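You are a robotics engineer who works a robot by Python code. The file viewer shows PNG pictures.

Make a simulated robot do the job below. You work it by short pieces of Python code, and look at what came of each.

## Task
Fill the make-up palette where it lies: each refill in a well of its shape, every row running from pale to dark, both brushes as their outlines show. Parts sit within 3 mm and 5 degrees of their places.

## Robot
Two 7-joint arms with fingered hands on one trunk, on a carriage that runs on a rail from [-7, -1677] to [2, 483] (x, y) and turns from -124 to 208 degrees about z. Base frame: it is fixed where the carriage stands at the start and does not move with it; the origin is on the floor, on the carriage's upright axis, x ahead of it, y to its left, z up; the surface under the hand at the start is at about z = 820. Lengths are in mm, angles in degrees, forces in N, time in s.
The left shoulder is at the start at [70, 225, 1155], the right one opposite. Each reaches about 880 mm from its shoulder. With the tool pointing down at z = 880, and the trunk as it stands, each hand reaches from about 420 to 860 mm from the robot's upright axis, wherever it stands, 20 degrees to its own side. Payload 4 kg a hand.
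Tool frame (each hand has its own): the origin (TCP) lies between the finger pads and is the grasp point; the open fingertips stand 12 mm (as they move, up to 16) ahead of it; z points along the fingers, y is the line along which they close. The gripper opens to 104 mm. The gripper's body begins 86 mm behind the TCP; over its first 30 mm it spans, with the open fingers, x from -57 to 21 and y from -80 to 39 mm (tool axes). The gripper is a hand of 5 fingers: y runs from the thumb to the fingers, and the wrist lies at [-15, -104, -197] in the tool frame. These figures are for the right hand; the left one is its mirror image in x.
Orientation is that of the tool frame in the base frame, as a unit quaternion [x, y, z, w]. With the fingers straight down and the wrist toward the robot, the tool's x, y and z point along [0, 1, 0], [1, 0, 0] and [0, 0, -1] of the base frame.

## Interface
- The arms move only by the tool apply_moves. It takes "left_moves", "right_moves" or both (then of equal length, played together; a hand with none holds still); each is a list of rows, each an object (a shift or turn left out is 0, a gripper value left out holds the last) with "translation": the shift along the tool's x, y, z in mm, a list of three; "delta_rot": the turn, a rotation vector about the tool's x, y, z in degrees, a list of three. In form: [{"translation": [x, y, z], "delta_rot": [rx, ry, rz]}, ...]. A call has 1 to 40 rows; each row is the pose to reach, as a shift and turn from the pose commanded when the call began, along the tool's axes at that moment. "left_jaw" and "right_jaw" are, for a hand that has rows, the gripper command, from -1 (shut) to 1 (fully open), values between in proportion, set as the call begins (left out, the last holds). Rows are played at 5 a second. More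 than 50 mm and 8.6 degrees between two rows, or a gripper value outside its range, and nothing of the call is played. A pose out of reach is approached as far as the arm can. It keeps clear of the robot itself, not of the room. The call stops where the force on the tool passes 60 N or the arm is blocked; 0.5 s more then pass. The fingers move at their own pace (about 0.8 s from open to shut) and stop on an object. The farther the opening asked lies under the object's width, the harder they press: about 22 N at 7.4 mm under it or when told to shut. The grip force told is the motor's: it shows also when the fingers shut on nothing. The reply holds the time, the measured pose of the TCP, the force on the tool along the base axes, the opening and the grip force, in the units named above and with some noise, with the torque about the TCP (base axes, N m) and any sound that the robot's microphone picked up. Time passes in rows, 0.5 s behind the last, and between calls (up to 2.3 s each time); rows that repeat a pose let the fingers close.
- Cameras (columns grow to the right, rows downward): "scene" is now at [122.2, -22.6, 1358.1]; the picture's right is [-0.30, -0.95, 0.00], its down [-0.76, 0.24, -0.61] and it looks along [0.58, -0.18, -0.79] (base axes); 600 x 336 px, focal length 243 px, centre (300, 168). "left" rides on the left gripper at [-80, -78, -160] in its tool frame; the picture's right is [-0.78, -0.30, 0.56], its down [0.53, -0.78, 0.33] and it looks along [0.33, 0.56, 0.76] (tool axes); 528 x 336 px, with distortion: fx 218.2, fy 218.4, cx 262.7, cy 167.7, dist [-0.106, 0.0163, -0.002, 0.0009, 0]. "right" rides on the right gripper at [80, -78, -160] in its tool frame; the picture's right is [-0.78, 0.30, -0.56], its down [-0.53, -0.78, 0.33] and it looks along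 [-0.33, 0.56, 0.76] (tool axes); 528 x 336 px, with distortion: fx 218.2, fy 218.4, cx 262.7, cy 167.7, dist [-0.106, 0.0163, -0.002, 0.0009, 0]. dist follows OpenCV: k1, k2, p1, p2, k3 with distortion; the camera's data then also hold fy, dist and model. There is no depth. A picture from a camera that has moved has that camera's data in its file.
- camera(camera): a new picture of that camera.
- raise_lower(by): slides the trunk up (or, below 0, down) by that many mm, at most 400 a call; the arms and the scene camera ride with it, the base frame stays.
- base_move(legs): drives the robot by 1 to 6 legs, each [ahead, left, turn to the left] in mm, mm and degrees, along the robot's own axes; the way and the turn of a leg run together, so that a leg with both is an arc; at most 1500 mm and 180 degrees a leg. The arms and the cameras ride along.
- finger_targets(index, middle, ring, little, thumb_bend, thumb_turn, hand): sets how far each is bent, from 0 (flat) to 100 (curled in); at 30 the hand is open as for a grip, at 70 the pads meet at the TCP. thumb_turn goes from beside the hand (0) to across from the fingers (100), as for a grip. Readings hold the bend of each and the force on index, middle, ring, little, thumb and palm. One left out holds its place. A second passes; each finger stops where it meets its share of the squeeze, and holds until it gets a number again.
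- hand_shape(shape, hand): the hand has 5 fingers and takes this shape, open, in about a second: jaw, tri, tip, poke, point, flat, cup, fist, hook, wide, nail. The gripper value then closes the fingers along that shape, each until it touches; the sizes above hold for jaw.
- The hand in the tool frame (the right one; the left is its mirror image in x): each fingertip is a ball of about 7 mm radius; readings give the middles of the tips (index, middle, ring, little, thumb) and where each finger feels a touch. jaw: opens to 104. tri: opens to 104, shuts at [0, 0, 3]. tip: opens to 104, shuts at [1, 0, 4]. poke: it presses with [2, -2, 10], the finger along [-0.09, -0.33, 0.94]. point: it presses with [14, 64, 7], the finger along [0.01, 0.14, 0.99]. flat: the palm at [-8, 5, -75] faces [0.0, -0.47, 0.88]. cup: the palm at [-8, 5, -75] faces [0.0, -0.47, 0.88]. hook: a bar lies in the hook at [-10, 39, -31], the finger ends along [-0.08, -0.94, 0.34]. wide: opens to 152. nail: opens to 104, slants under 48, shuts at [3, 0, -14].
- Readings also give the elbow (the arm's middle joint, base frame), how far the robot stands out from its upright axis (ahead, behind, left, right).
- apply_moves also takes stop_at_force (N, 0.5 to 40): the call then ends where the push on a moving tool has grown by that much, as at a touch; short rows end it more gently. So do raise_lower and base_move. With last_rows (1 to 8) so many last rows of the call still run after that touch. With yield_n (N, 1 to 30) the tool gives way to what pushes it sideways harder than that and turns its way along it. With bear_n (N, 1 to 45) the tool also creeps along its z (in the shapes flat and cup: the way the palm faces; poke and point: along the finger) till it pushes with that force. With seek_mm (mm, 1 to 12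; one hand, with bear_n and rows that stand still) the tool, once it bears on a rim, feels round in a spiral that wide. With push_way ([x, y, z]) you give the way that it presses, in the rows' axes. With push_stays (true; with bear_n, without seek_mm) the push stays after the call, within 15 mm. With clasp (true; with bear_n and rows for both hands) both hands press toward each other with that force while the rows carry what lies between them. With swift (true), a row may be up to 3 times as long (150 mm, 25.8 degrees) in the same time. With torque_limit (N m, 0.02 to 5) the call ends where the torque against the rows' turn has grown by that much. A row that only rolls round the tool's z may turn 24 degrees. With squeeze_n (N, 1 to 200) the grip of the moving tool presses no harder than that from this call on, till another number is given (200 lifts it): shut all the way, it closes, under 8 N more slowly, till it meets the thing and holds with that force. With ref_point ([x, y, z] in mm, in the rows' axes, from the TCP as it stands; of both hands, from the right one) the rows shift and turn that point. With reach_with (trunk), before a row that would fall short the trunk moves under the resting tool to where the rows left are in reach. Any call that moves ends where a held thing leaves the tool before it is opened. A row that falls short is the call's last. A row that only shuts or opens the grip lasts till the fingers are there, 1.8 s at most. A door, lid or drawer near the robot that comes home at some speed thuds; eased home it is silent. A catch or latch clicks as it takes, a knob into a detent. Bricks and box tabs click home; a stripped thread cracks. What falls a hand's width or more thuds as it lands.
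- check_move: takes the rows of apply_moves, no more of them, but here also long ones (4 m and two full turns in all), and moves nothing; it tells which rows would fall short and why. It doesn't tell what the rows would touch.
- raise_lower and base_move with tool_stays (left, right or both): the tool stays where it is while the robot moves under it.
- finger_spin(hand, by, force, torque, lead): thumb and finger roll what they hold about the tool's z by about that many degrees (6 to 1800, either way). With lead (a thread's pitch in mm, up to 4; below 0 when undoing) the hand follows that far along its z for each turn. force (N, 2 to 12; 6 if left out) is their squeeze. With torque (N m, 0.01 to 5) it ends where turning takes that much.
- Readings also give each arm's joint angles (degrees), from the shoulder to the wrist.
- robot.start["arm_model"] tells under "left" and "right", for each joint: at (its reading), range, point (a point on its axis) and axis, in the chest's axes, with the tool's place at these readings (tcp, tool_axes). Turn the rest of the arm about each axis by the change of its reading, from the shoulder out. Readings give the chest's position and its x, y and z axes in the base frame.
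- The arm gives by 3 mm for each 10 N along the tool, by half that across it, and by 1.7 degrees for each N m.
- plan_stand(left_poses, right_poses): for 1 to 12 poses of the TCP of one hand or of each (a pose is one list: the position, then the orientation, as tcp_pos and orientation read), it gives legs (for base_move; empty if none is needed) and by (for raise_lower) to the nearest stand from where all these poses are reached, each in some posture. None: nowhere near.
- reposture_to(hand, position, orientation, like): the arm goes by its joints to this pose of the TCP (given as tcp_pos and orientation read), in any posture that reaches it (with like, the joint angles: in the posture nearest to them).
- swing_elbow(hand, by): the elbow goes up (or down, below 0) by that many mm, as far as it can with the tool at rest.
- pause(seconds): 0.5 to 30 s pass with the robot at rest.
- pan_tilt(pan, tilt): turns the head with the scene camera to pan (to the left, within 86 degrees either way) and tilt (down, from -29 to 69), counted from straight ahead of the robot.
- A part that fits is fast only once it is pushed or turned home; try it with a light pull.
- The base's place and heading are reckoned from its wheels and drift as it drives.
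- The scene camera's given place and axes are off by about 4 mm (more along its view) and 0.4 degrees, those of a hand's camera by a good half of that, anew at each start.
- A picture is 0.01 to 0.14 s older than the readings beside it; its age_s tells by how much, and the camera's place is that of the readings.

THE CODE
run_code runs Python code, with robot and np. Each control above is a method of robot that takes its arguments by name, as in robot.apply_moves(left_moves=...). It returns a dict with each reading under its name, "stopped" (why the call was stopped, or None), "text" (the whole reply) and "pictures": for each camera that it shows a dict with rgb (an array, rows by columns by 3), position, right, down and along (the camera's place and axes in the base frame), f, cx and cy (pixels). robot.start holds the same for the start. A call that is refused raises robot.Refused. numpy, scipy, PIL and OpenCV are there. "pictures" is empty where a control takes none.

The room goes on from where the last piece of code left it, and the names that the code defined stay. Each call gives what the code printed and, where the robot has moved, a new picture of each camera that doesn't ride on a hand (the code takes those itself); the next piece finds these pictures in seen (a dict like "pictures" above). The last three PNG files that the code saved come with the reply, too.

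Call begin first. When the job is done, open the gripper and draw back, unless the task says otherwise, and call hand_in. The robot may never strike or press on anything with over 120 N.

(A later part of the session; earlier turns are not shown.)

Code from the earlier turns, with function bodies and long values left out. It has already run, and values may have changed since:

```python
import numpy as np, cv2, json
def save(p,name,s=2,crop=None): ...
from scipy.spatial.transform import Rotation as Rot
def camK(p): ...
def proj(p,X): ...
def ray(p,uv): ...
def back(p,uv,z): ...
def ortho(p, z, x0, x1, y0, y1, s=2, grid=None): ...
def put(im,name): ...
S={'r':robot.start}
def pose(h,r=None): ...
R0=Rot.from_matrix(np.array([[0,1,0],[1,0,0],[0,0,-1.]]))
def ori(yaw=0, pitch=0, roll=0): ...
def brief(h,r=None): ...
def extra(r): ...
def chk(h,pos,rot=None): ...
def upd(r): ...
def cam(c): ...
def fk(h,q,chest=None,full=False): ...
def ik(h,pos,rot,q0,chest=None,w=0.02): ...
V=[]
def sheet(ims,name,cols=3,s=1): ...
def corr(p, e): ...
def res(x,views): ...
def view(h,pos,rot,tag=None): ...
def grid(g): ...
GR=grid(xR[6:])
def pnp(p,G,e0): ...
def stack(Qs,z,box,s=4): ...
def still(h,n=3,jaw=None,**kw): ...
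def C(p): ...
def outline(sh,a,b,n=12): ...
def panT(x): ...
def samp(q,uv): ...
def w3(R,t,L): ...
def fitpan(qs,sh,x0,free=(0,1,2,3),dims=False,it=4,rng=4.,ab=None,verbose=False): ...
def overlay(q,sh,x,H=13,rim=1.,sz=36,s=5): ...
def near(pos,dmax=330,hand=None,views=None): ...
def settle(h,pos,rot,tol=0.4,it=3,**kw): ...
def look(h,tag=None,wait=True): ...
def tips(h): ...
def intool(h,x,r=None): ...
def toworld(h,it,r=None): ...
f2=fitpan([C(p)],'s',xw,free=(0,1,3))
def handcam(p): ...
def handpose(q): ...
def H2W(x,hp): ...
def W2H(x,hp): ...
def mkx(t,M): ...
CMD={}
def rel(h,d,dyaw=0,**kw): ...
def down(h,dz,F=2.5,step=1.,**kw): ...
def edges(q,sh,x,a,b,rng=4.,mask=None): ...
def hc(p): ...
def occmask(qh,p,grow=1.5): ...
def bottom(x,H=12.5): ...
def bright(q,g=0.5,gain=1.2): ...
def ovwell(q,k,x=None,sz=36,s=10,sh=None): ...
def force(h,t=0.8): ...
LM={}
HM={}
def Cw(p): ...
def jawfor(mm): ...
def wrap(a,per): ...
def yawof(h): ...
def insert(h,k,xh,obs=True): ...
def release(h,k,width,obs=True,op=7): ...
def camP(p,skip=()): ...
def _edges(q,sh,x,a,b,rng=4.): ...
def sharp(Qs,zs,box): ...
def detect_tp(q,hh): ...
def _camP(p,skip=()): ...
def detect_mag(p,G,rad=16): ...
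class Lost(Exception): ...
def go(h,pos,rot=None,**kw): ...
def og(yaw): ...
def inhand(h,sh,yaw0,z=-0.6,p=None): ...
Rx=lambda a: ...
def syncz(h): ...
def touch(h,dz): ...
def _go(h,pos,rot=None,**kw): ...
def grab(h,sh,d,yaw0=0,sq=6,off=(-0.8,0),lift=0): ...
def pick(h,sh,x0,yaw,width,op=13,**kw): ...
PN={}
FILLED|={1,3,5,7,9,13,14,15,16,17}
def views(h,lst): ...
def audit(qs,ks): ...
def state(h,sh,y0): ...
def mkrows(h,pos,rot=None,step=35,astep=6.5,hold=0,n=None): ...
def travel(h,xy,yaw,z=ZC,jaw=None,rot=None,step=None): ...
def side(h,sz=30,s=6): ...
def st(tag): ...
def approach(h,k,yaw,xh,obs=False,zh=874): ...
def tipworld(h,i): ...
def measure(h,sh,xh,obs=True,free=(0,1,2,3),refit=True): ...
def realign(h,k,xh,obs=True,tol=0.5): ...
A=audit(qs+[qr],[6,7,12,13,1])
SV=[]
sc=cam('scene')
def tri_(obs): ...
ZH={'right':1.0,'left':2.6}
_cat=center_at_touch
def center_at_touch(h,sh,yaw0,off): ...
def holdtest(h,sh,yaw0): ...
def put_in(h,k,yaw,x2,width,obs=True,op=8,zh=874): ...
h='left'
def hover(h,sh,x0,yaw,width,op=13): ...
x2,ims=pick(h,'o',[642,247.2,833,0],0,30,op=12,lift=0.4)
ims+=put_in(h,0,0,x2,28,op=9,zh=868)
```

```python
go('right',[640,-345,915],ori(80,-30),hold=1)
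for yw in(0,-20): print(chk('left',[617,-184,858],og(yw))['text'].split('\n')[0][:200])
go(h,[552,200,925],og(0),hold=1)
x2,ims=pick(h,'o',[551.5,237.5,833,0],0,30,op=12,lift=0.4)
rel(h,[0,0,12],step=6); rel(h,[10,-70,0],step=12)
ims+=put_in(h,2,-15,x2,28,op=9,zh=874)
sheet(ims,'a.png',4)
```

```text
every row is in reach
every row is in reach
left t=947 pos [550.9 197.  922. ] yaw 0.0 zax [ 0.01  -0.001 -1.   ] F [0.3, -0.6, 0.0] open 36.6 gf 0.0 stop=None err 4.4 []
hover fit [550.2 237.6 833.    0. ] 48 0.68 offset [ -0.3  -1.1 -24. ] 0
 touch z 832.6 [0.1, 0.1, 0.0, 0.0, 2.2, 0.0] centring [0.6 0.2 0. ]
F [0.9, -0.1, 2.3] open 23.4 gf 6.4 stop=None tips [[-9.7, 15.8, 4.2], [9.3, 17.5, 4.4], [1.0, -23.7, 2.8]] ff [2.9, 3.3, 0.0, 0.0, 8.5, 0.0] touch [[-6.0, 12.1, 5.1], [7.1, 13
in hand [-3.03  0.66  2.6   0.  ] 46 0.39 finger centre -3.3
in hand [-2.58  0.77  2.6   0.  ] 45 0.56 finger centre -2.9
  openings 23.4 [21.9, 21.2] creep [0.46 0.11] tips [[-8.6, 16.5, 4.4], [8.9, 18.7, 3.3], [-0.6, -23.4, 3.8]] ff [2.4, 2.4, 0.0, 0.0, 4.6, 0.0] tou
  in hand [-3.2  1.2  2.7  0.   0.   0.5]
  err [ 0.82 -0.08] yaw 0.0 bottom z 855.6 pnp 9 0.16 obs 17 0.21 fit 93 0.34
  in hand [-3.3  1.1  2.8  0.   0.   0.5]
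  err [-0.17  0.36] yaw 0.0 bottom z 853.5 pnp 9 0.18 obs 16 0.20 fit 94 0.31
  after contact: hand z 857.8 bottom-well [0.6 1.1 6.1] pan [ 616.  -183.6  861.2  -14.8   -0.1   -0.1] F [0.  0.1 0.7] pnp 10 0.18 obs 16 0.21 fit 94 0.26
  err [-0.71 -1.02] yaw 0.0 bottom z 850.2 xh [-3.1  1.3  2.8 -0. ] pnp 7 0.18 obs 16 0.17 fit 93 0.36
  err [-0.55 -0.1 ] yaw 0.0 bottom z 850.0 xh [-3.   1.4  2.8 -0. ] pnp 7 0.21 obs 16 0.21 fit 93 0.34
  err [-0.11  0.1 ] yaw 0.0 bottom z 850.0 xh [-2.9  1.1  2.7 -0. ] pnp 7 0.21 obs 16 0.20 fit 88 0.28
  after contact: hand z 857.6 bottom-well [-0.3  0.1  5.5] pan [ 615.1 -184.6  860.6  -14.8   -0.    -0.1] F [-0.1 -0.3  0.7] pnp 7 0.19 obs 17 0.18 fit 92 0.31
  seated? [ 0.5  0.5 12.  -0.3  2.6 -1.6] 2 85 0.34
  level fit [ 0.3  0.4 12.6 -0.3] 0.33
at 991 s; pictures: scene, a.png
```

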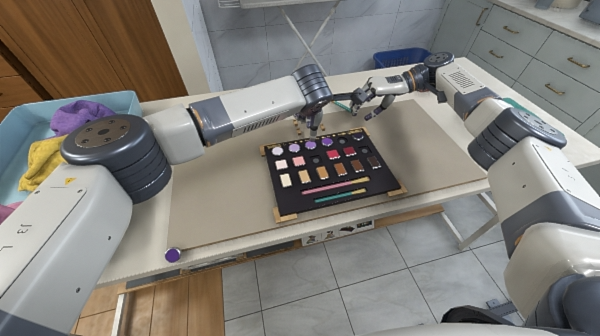

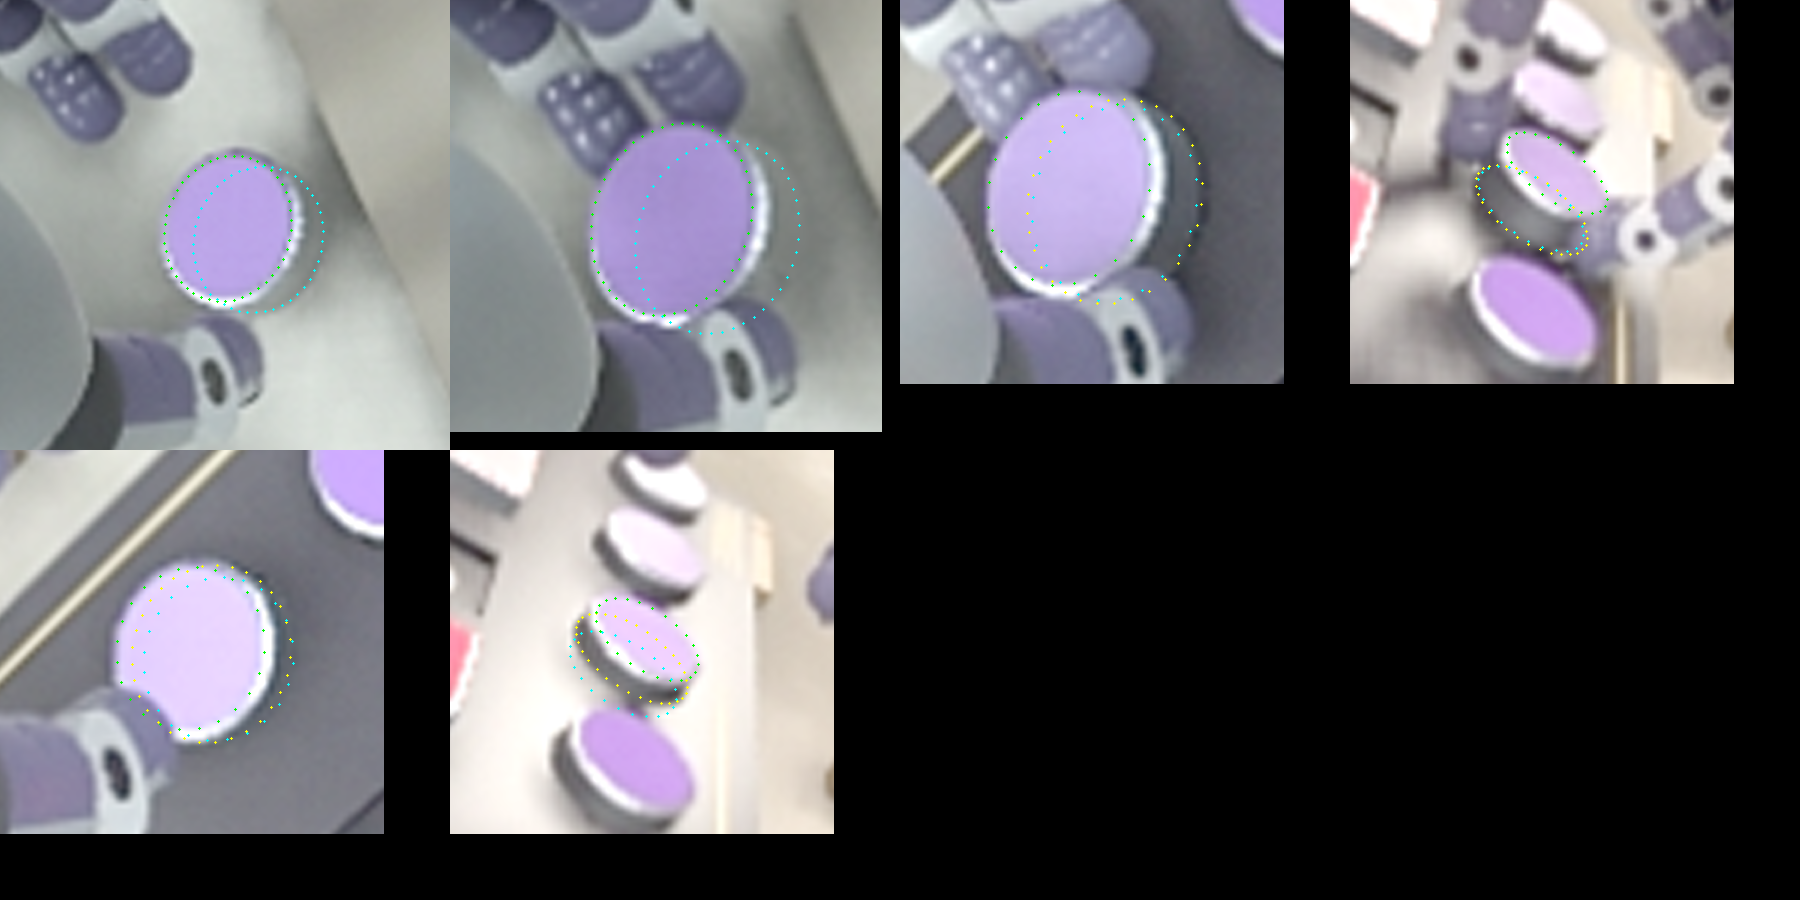

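```python
go('right',[560,-520,960],ori(40,-10),hold=1)
for pp,yw in[([561,-334,858],-90),([615,-284,858],-45),([615,-284,858],-60)]: print(pp,yw,chk('left',pp,og(yw))['text'].split('\n')[0][:200])
travel(h,[700,120],-23,z=905)
x2,ims=pick(h,'s',[739.9,202.5,845.5,-23.1],-23.1,28,op=12,lift=0.6)
sheet(ims,'a.png',4)
```

```text
[561, -334, 858] -90 left hand would fall short: row 1 (row 1: the arm would meet the robot's body; short by 54.0 mm and 25.0 degrees; no clear posture reaches the last pose from here; it does with the tool turned by [-21
[615, -284, 858] -45 left hand would fall short: row 1 (row 1: the arm would meet the robot's body; short by 19.0 mm and 5.0 degrees; no clear posture reaches the last pose from here; it does with the tool turned by [-11.
[615, -284, 858] -60 left hand would fall short: row 1 (row 1: the arm would meet the robot's body; short by 19.0 mm and 8.0 degrees; no clear posture reaches the last pose from here; it does with the tool turned by [-8.0
hover fit [741.3 203.3 845.5 -22.7] 45 0.49 offset [ -1.1   1.2 -26.2] 0.2
 touch z 843.7 [1.2, 0.8, 0.0, 0.1, 0.0, 0.0] centring [-0.8 -1.1 -4.4]
 touch z 844.5 [2.0, 0.3, 0.0, 0.0, 0.0, 0.0] centring [-0.9 -0.9  4.7]
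 touch z 844.3 [1.5, 0.8, 0.0, 0.0, 0.0, 0.0] centring [ 0.4  0.8 -4.3]
F [-0.1, 2.1, 1.6] open 26.2 gf 5.8 stop=None tips [[-8.2, 20.5, 4.0], [8.3, 19.0, 3.0], [0.9, -20.8, 2.9]] ff [4.5, 2.5, 0.0, 0.1, 6.0, 0.1] touch [[-8.9, 17.5, 6.9], [7.9, 15
in hand [0.2  1.23 2.6  1.95] 41 0.82 finger centre 0.2
in hand [0.17 1.23 2.6  1.7 ] 41 0.67 finger centre 0.2
  openings 26.2 [24.3, 24.3] creep [-0.03 -0.01] tips [[-8.6, 20.7, 4.2], [8.4, 21.3, 3.8], [1.0, -20.5, 2.9]] ff [2.5, 1.6, 0.0, 0.1, 4.2, 0.0] touc
at 1019 s; pictures: scene, a.png
```

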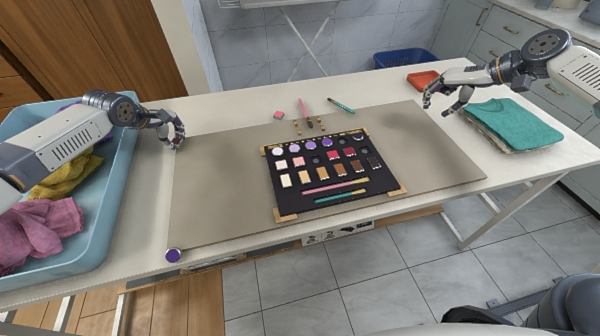

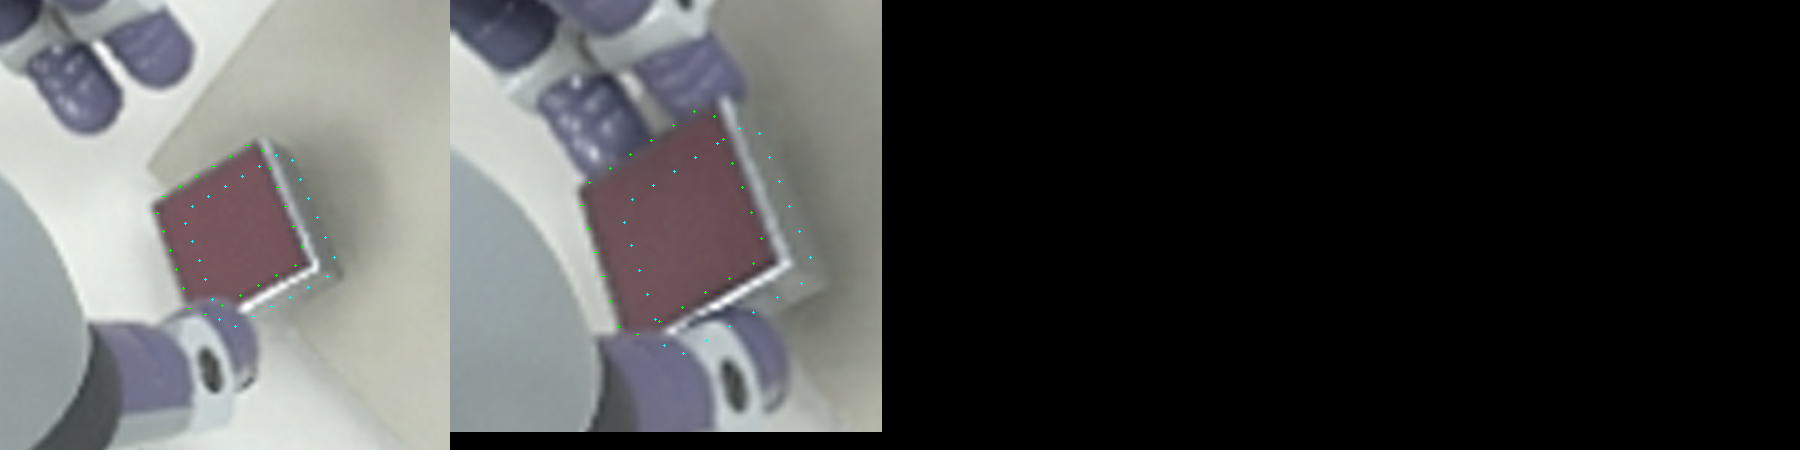

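```python
z=CMD[h][0][2]
go(h,[650,25,z],og(0),step=12,astep=4,hold=1)
down(h,14,2.5,1); still(h,4,jawfor(42)); rel(h,[0,0,20],step=8); rel(h,[0,0,35])
PN['s6']=np.array([650,26,845,2,0,0])
go(h,[480,150,915],og(-50),hold=1)
Ry=lambda a:Rot.from_euler('y',a,degrees=True)
for yw,tl in [(-90,0),(-90,-15),(-90,-35),(-60,-20),(90,-15),(0,-35)]:
    print(yw,tl,chk(h,[386,194,840],Ry(tl)*og(yw))['text'].split('\n')[0][:220])
```

```text
-90 0 every row is in reach
-90 -15 every row is in reach
-90 -35 every row is in reach
-60 -20 every row is in reach
90 -15 left hand would fall short: row 1 (row 1: the arm would meet the robot's body; short by 11.0 mm and 12.0 degrees; another posture of the arm reaches the last pose; with reach_with the robot looks for a place from which t
0 -35 left hand would fall short: row 1 (row 1: joint 4 at its end (1 is at the shoulder); short by 52.0 mm and 25.0 degrees; another posture of the arm reaches the last pose; with reach_with the robot looks for a place from w
at 1031 s; pictures: scene
```

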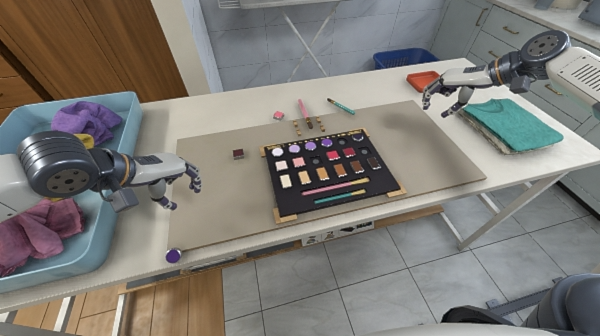

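```python
Rg=Ry(-35)*og(-90); nrm=Ry(-35).apply([0,0,1]); c0=PN['o5'][:3]
go(h,[400,194,905],Ry(-12)*og(-90),hold=2,jaw=jawfor(44)); pa=look(h); qa=Cw(pa); qa['occ']=hc(pa)['occ']
go(h,c0+30*nrm,Rg,step=12,astep=5,hold=2); pb=look(h); qb=Cw(pb); qb['occ']=hc(pb)['occ']
f=fitpan([qa,qb]+SV[3:],'o',PN['o5'],free=(0,1,2,4,5),it=6,rng=4); print(f['x'].round(1),f['n'],f['rms'])
f1=fitpan([qb],'o',f['x'][:6],free=(0,1),it=5,rng=4); hp=handpose(qb); print(f1['x'].round(1),f1['rms'],hp[0],CMD[h][0],W2H(f1['x'],hp).round(1))
sheet([overlay(bright(q,.7,1.05),'o',f['x'],H=12.5,rim=.9,sz=55,s=6) for q in (qa,qb)],'a.png',2)
```

```text
[383.6 194.4 840.3   0.   -0.5 -33.8  14.4  14.4] 5 0.2907635679767866
[381.4 195.  840.3   0.   -0.5 -33.8  14.4  14.4] 0.3844677488800944 [367.65447123 195.34015943 864.47740499] [366.18055398 194.22124938 866.37192246] [ -0.   -2.6 -27.7  90.2  -1.3   0.3]
at 1035 s; pictures: scene, a.png
```

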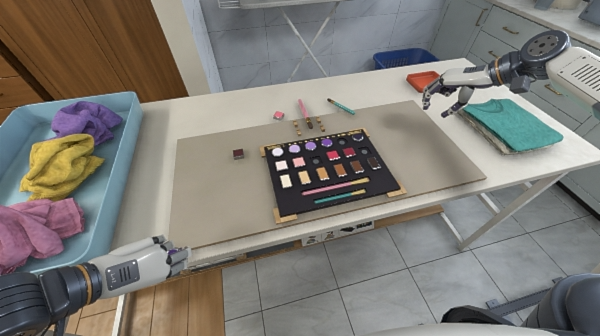

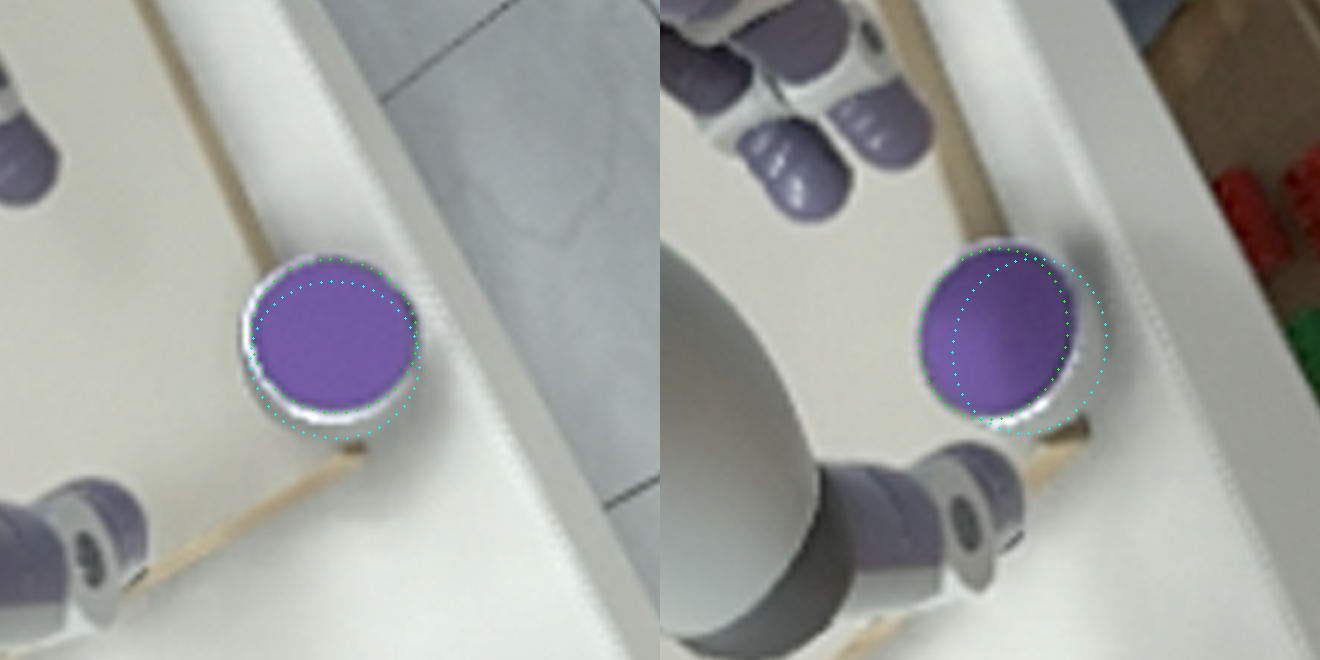

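```python
RH=CMD[h][1]*R0.inv()
rel(h,RH.apply([1.2,-1.3,-22]),step=8,hold=1)
r=rel(h,RH.apply([0,0,-15]),n=15,stop_at_force=2.5,quiet=False); print(tips(h))
if r['stopped']: rel(h,RH.apply([0,0,1.8]),hold=1)
p=look(h); qh=hc(p)
for z in(2,4,6):
    f=fitpan([qh],'o',[-1,0,z,0,-1,0],free=(0,1),it=6,rng=6); print(z,f['x'][:3].round(1),f['npts'],round(f['rms'],2))
f2=fitpan([Cw(p),qa,qb],'o',f1['x'][:6],free=(0,1,2),it=6,rng=5); print(W2H(f2['x'],handpose(Cw(p))).round(1))
put(overlay(bright(qh,.7,1.05),'o',f['x'],H=12.5,rim=.9,sz=55,s=6),'a.png')
```

```text
left t=1040 pos [383.7 192.6 838.3] yaw -90.4 zax [ 0.576 -0.014 -0.817] F [-0.4, 0.6, 0.4] open 42.5 gf 0.2 stop=stopped in row 14 (left hand): the f err 4.0 ["stopped in row 14 (left hand): the force on the tool changed by as much as was asked; the commanded pose now lies on the row's line, as far along as the tool go"]
tips [[-9.2, 28.7, 4.1], [9.1, 29.7, 3.7], [-0.2, -30.0, 3.0]] ff [0.0, 0.9, 0.0, 0.1, 0.0, 0.1] touch [None, [6.1, 27.0, 12.1], None, None, None]
Traceback (most recent call last):
  File "code88", line 8, in <module>
    f=fitpan([qh],'o',[-1,0,z,0,-1,0],free=(0,1),it=6,rng=6); print(z,f['x'][:3].round(1),f['npts'],round(f['rms'],2))
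                                                                      ~^^^^^
TypeError: 'NoneType' object is not subscriptable
at 1041 s; pictures: scene
```

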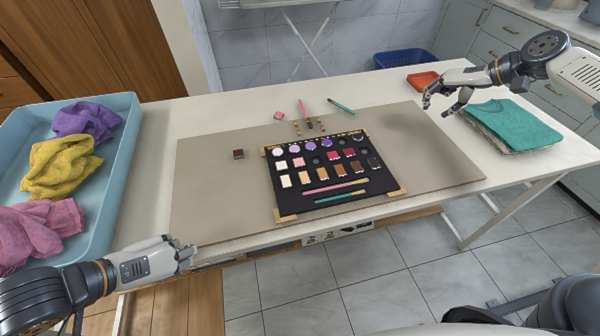

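```python
put(overlay(bright(qh,.7,1.05),'o',np.r_[-1,0,3,0,-1,0,14.4,14.4],H=12.5,rim=.9,sz=55,s=8),'a.png')
```

```text
at 1041 s; pictures: a.png
```

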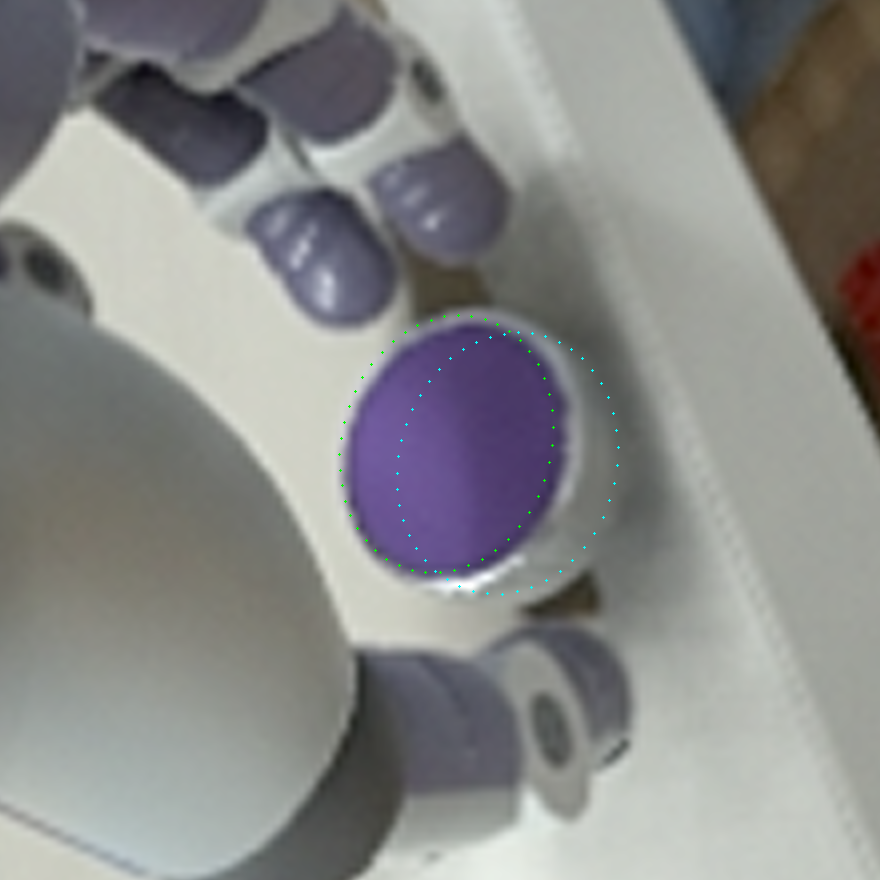

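```python
r=still(h,6,-1,squeeze_n=7); print(brief(h),tips(h))
assert 19<r[h+'_opening']<31 and r[h+'_finger forces'][4]>4
rel(h,[0,0,6],step=3); print(tips(h)); 
rel(h,[6,-2,10],step=4); rel(h,[45,-25,3],step=9,hold=1); print(brief(h),tips(h))
p=CMD[h][0]
go(h,[470,120,856],og(-70),step=10,astep=4,hold=1); print(brief(h),tips(h))
go(h,[555,40,856],og(-30),step=10,astep=4,hold=1)
x,im=inhand(h,'o',0,z=4)
down(h,16,2.5,1); still(h,4,jawfor(42)); rel(h,[0,0,20],step=8); rel(h,[0,0,35],hold=1)
p=look(h); f=fitpan([Cw(p)],'o',[554,40,846,0],free=(0,1),it=6,rng=7); print(f['x'].round(1)); PN['o5']=f['x'][:6]
sheet([im,overlay(Cw(p),'o',f['x'],H=12.5,rim=.9,sz=36,s=6)],'a.png',3)
```

```text
left t=1043 pos [383.7 193.8 838.5] yaw -90.4 zax [ 0.576 -0.014 -0.817] F [-0.1, 0.2, -0.5] open 24.0 gf 6.5 stop=None tips [[-8.9, 19.0, 4.1], [8.2, 18.8, 3.1], [0.3, -22.5, 2.5]] ff [4.1, 2.7, 0.1, 0.0, 6.5, 0.1] touch [[-6.8, 13.8, 4.3], [5.9, 14.1, 4.6], None, None, [0.8, -16.6, 2.9]]
tips [[-8.9, 19.0, 4.1], [9.2, 20.2, 4.6], [-0.2, -20.7, 2.7]] ff [4.5, 3.0, 0.0, 0.0, 7.1, 0.1] touch [[-6.8, 13.7, 4.0], [5.9, 14.8, 4.2], None, None, [-0.2, -16.2, 3.0]]
left t=1048 pos [435.1 165.8 858. ] yaw -90.5 zax [ 0.574 -0.015 -0.819] F [0.9, 0.0, -0.4] open 24.4 gf 6.8 stop=None tips [[-8.9, 19.0, 4.1], [9.2, 20.2, 4.6], [-0.2, -20.7, 2.7]] ff [4.4, 2.9, 0.1, 0.0, 7.0, 0.0] touch [[-6.7, 14.0, 3.7], [6.3, 15.2, 3.9], None, None, [0.4, -16.3, 3.6]]
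left t=1051 pos [470.6 120.4 856.3] yaw -70.2 zax [ 0.01  -0.008 -1.   ] F [0.8, 0.2, -0.8] open 24.4 gf 7.6 stop=None tips [[-8.9, 19.0, 4.1], [9.2, 20.2, 4.6], [-0.2, -20.7, 2.7]] ff [4.4, 2.9, 0.0, 0.0, 6.9, 0.1] touch [[-6.5, 13.8, 4.2], [6.4, 15.2, 3.5], None, None, [0.1, -16.2, 3.1]]
in hand [-1.99 -1.65  4.    0.  ] 42 0.3 finger centre -0.8
[558.   40.2 846.    0.    0.    0.   14.4  14.4]
at 1063 s; pictures: scene, a.png
```

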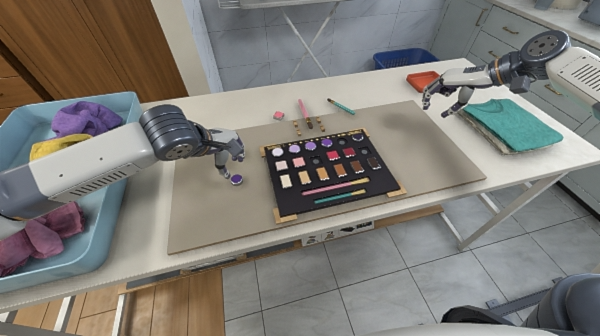

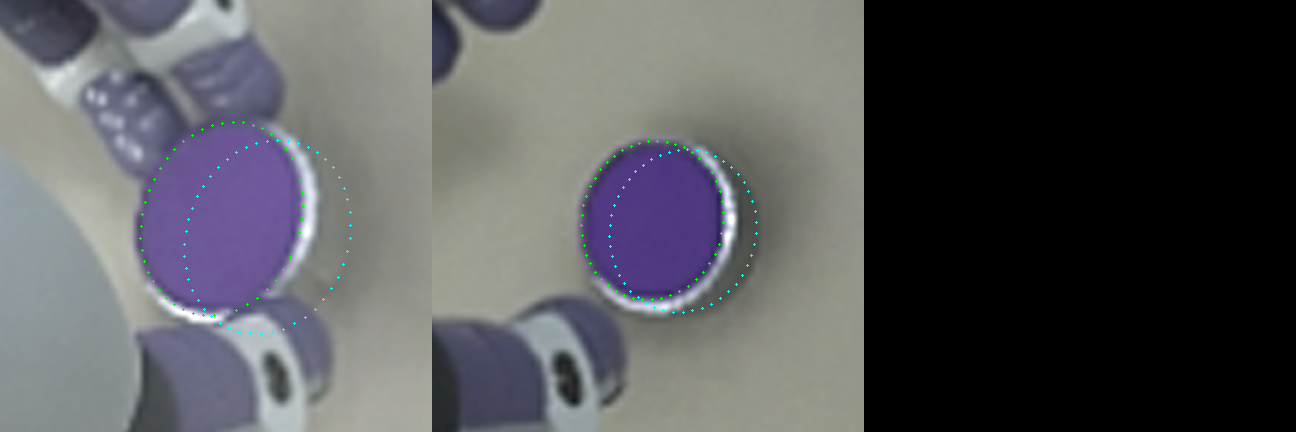

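```python
def parkL(): 
    go('left',[560,150,1000],ori(-30),hold=0); go('left',[430,330,1080],ori(0),hold=1)
def obsL(x,y):
    go('left',[560,120,1000],ori(-40,-10)); go('left',[x,y,908],ori(-80,-30),hold=1)
parkL(); h='right'
go(h,[560,-250,930],og(10)); go(h,[558,20,905],og(10),hold=1)
x2,ims=pick(h,'o',[558,40,845,0],10,30,op=12,lift=0.4)
travel(h,[617,-284],0,z=874); obsL(660,-120)
ims+=put_in(h,4,0,x2,28,op=9,zh=874)
sheet(ims,'a.png',4)
```

```text
hover fit [555.6  41.4 845.    0. ] 42 0.23 offset [ -2.7  -0.7 -27. ] 0
 touch z 844.3 [0.0, 0.7, 0.0, 0.1, 1.8, 0.0] centring [-1.7  1.1  0. ]
 touch z 844.4 [0.1, 0.6, 0.0, 0.0, 1.7, 0.1] centring [0.1 0.3 0. ]
 [-1.2, -0.9, 2.4] open 23.0 gf 5.5 stop=None tips [[9.1, 16.1, 3.8], [-8.4, 17.3, 3.4], [0.1, -24.1, 2.9]] ff [2.7, 3.4, 0.0, 0.0, 9.0, 0.0] touch [[6.7, 10.5, 4.2], [-6.8, 11
in hand [-3.83 -1.39  1.    0.  ] 43 0.39 finger centre -3.3
in hand [-3.61 -1.98  1.    0.  ] 44 0.23 finger centre -3.8
  openings 23.0 [22.1, 23.4] creep [ 0.22 -0.59] tips [[9.1, 16.1, 3.8], [-8.9, 17.5, 3.8], [-1.4, -24.4, 3.0]] ff [1.6, 3.6, 0.1, 0.0, 5.0, 0.0] tou
  in hand [-3.9 -1.6  0.6 -0.   0.   0.5]
  err [ 0.11 -1.43] yaw 0.0 bottom z 855.1 pnp 5 0.13 obs 14 0.19 fit 80 0.33
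  in hand [-3.7 -1.5  0.2 -0.   0.   0.5]
  err [-0.2  -0.23] yaw 0.0 bottom z 851.1 pnp 5 0.12 obs 13 0.21 fit 81 0.33
  after contact: hand z 860.8 bottom-well [ 1.  -0.1  6.3] pan [ 615.9 -284.9  861.1   -0.3    0.2   -0.2] F [ 0.6  0.1 -0.2] pnp 5 0.15 obs 14 0.22 fit 83 0.43
  err [-0.95 -0.57] yaw 0.0 bottom z 850.4 xh [-3.8 -1.9  0.3 -0. ] pnp 6 0.14 obs 14 0.19 fit 85 0.35
  err [0.38 0.18] yaw 0.0 bottom z 850.2 xh [-3.9 -1.9  0.3 -0. ] pnp 5 0.14 obs 13 0.20 fit 84 0.30
  after contact: hand z 860.8 bottom-well [-0.2  0.5  6.3] pan [ 614.7 -284.3  861.2   -0.3    0.4    0. ] F [ 0.2 -0.4  0.9] pnp 4 0.11 obs 13 0.29 fit 89 0.29
  seated? [ 0.1  0.6 13.1 -0.3 -1.1  1.9] 2 88 0.21
  level fit [ 0.2  0.5 12.9 -0.3] 0.22
at 1117 s; pictures: scene, a.png
```

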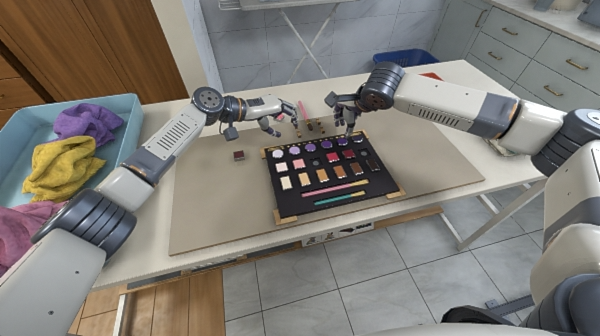

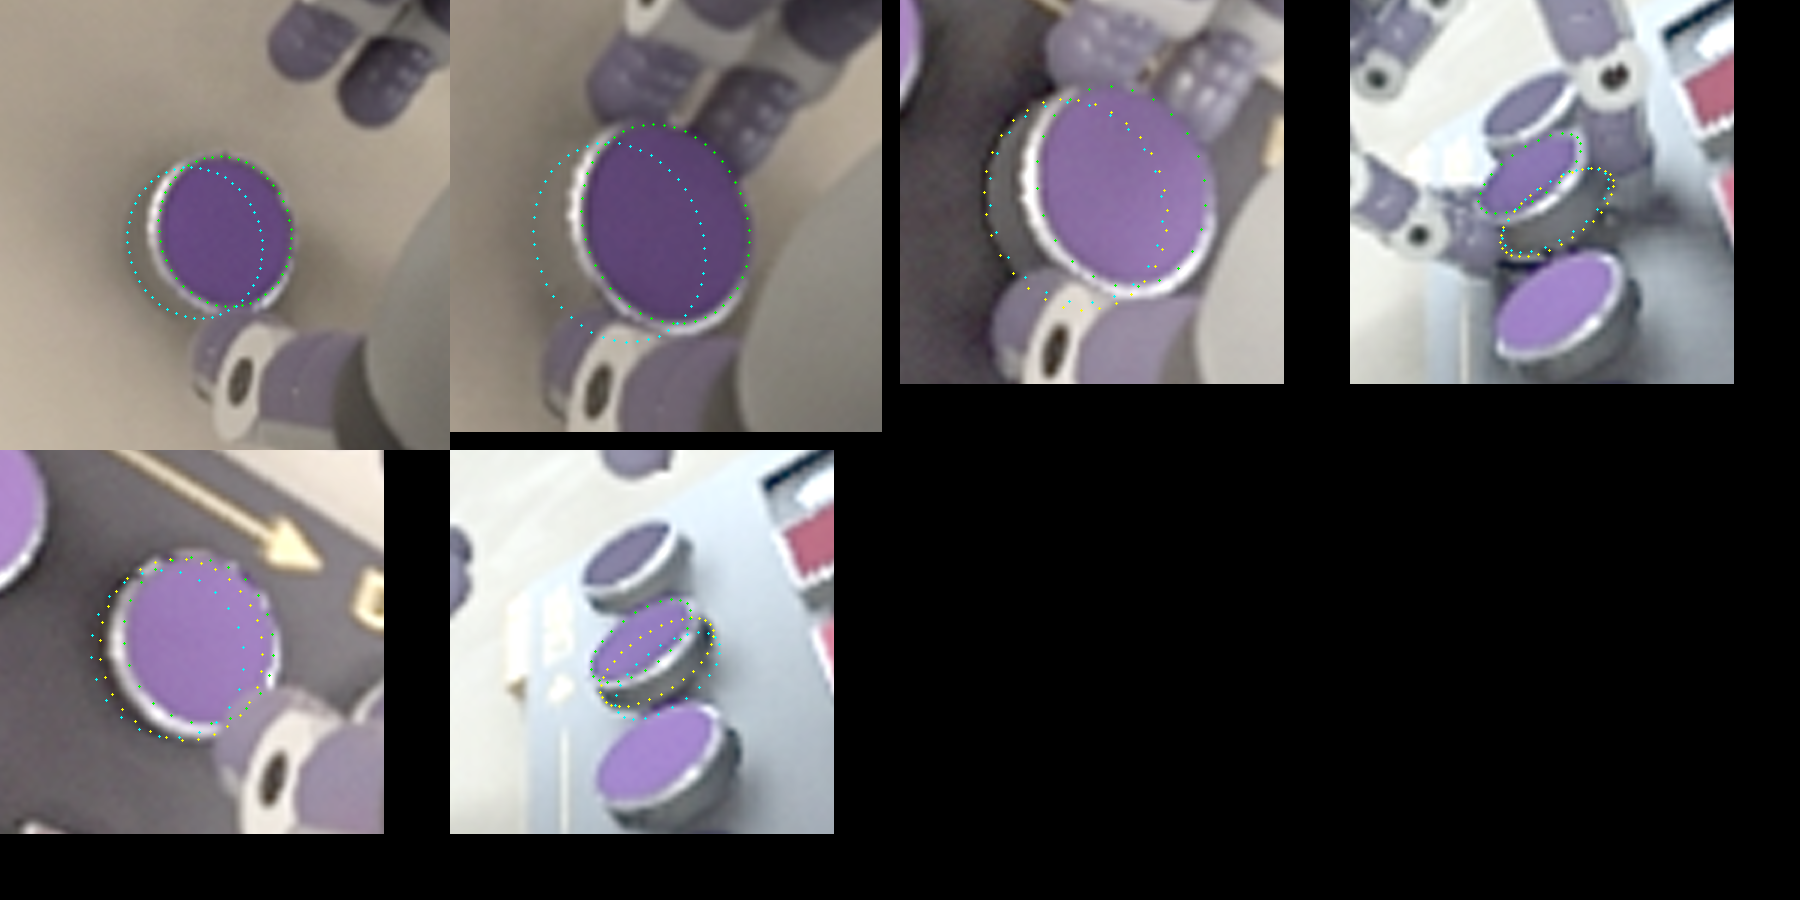

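```python
parkL()
go(h,[650,20,905],og(2),hold=1)
x2,ims=pick(h,'s',[650,26,845,2],2,28,op=12,lift=0.4)
travel(h,[564,-334],0,z=874); obsL(630,-150)
ims+=put_in(h,11,0,x2,28,op=5,zh=874)
sheet(ims,'a.png',4)
```

```text
hover fit [651.   26.8 845.   -0.7] 44 0.22 offset [  0.1   1.  -26.9] -2.5
 touch z 844.0 [0.1, 0.0, 0.0, 0.1, 2.1, 0.0] centring [-0.3  0.4 -0.1]
 [-1.6, -0.2, 3.0] open 23.3 gf 5.6 stop=None tips [[8.7, 16.5, 4.2], [-9.4, 16.5, 3.3], [-1.1, -25.8, 3.3]] ff [3.2, 2.3, 0.1, 0.0, 8.5, 0.1] touch [[7.6, 10.4, 4.0], [-9.2, 1
in hand [-2.69 -1.32  1.    1.9 ] 37 0.5 finger centre -3.5
in hand [-2.32 -1.17  1.    3.37] 35 0.44 finger centre -3.5
  openings 23.3 [22.9, 22.9] creep [0.37 0.14] tips [[8.7, 16.5, 4.2], [-9.4, 16.5, 3.3], [-0.6, -23.5, 2.9]] ff [3.4, 3.1, 0.0, 0.0, 6.5, 0.0] tou
  in hand [-5.4 -1.8  0.1  4.4  0.   0.5]
  err [2.95 0.18] yaw -4.5 bottom z 856.2 pnp 10 0.22 obs 17 0.22 fit 86 0.21
  in hand [-5.7 -1.6  0.6  4.1 -0.   0.5]
  err [-0.1  -0.32] yaw -0.3 bottom z 851.2 pnp 9 0.19 obs 17 0.24 fit 84 0.22
  after contact: hand z 860.5 bottom-well [0.7 1.  6.5] pan [ 561.4 -333.4  861.     0.2   -0.3    0.1] F [-0.1 -0.3  0.8] pnp 10 0.15 obs 16 0.22 fit 87 0.25
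  err [-0.54 -0.49] yaw -0.2 bottom z 850.7 xh [-5.5 -1.3  0.5  4.2] pnp 10 0.16 obs 16 0.21 fit 89 0.25
  err [-0.6  -0.88] yaw 0.0 bottom z 850.4 xh [-5.3 -0.9  1.   4. ] pnp 10 0.19 obs 16 0.22 fit 87 0.22
  err [ 0.62 -0.08] yaw -0.2 bottom z 849.8 xh [-5.4 -0.9  0.8  4.1] pnp 9 0.18 obs 16 0.21 fit 87 0.23
  err [ 0.56 -0.14] yaw -0.2 bottom z 849.9 xh [-5.4 -1.   0.6  4.2] pnp 10 0.18 obs 16 0.22 fit 89 0.22
  err [-0.28  0.41] yaw -1.0 bottom z 850.5 xh [-5.5 -1.3  0.5  5. ] pnp 10 0.15 obs 16 0.21 fit 86 0.28
  err [0.34 0.2 ] yaw 0.3 bottom z 850.6 xh [-5.7 -1.2  0.8  4.9] pnp 7 0.17 obs 17 0.25 fit 86 0.24
  after contact: hand z 860.4 bottom-well [0.3 0.1 6.5] pan [ 561.  -334.3  861.    -1.6   -0.2    0.2] F [ 0.3 -0.8  0.3] pnp 9 0.16 obs 16 0.22 fit 88 0.26
  seated? [-0.2  0.5 14.   0.2  1.1  0.7] 2 90 0.17
  level fit [ 0.1  0.1 13.2  0.4] 0.22
at 1172 s; pictures: scene, a.png
```

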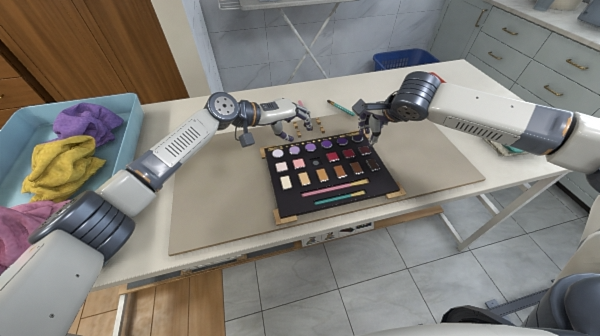

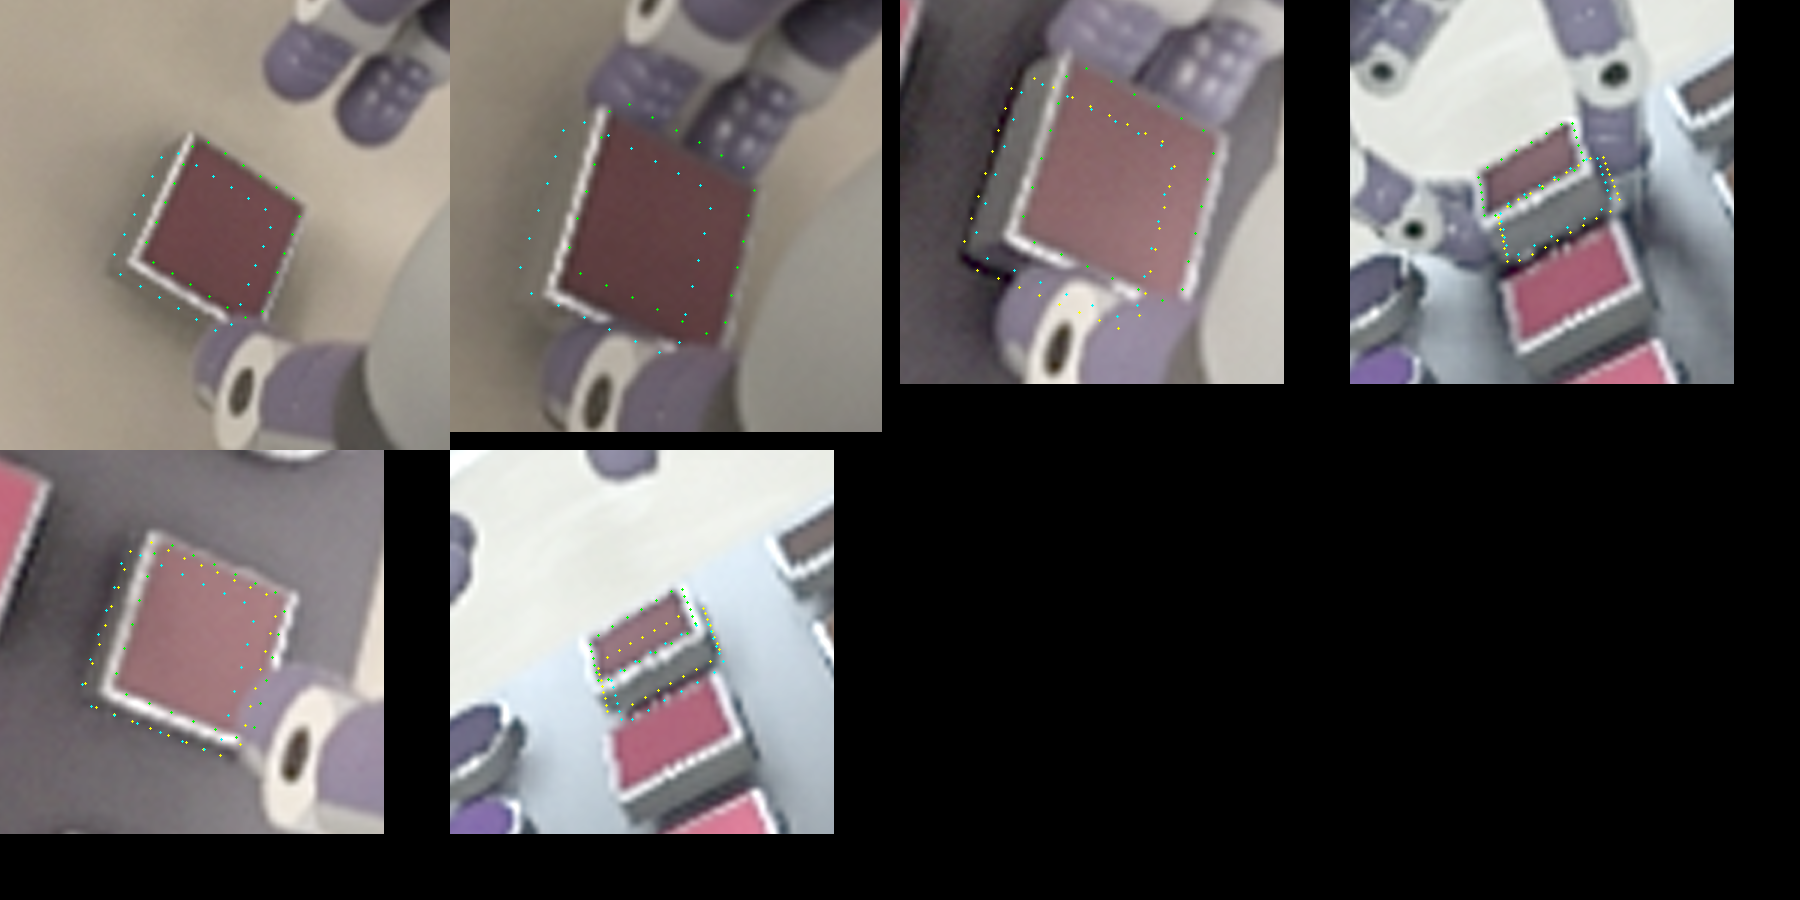

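```python
parkL()
sv=[C(p) for p in V[:50] if p.get('tag')=='surv']
for i,q in enumerate(sv): print(i,q['hand'],q['position'].round(0))
sheet([ortho(sv[i],835,680,920,-420,-90,2.2,20) for i in(2,3,4,9)],'a.png',2)
```

```text
0 right [ 623. -403. 1075.]
1 right [ 668. -433. 1078.]
2 right [ 630. -319. 1077.]
3 right [ 660. -182. 1077.]
4 right [ 691. -194. 1075.]
5 right [ 531. -365. 1079.]
6 right [ 419. -434. 1075.]
7 right [ 533. -520. 1076.]
8 right [ 411. -586. 1086.]
9 left [ 619. -123. 1090.]
10 left [ 638.    6. 1104.]
11 left [ 609.   87. 1152.]
12 left [ 348.  149. 1181.]
at 1176 s; pictures: scene, a.png
```

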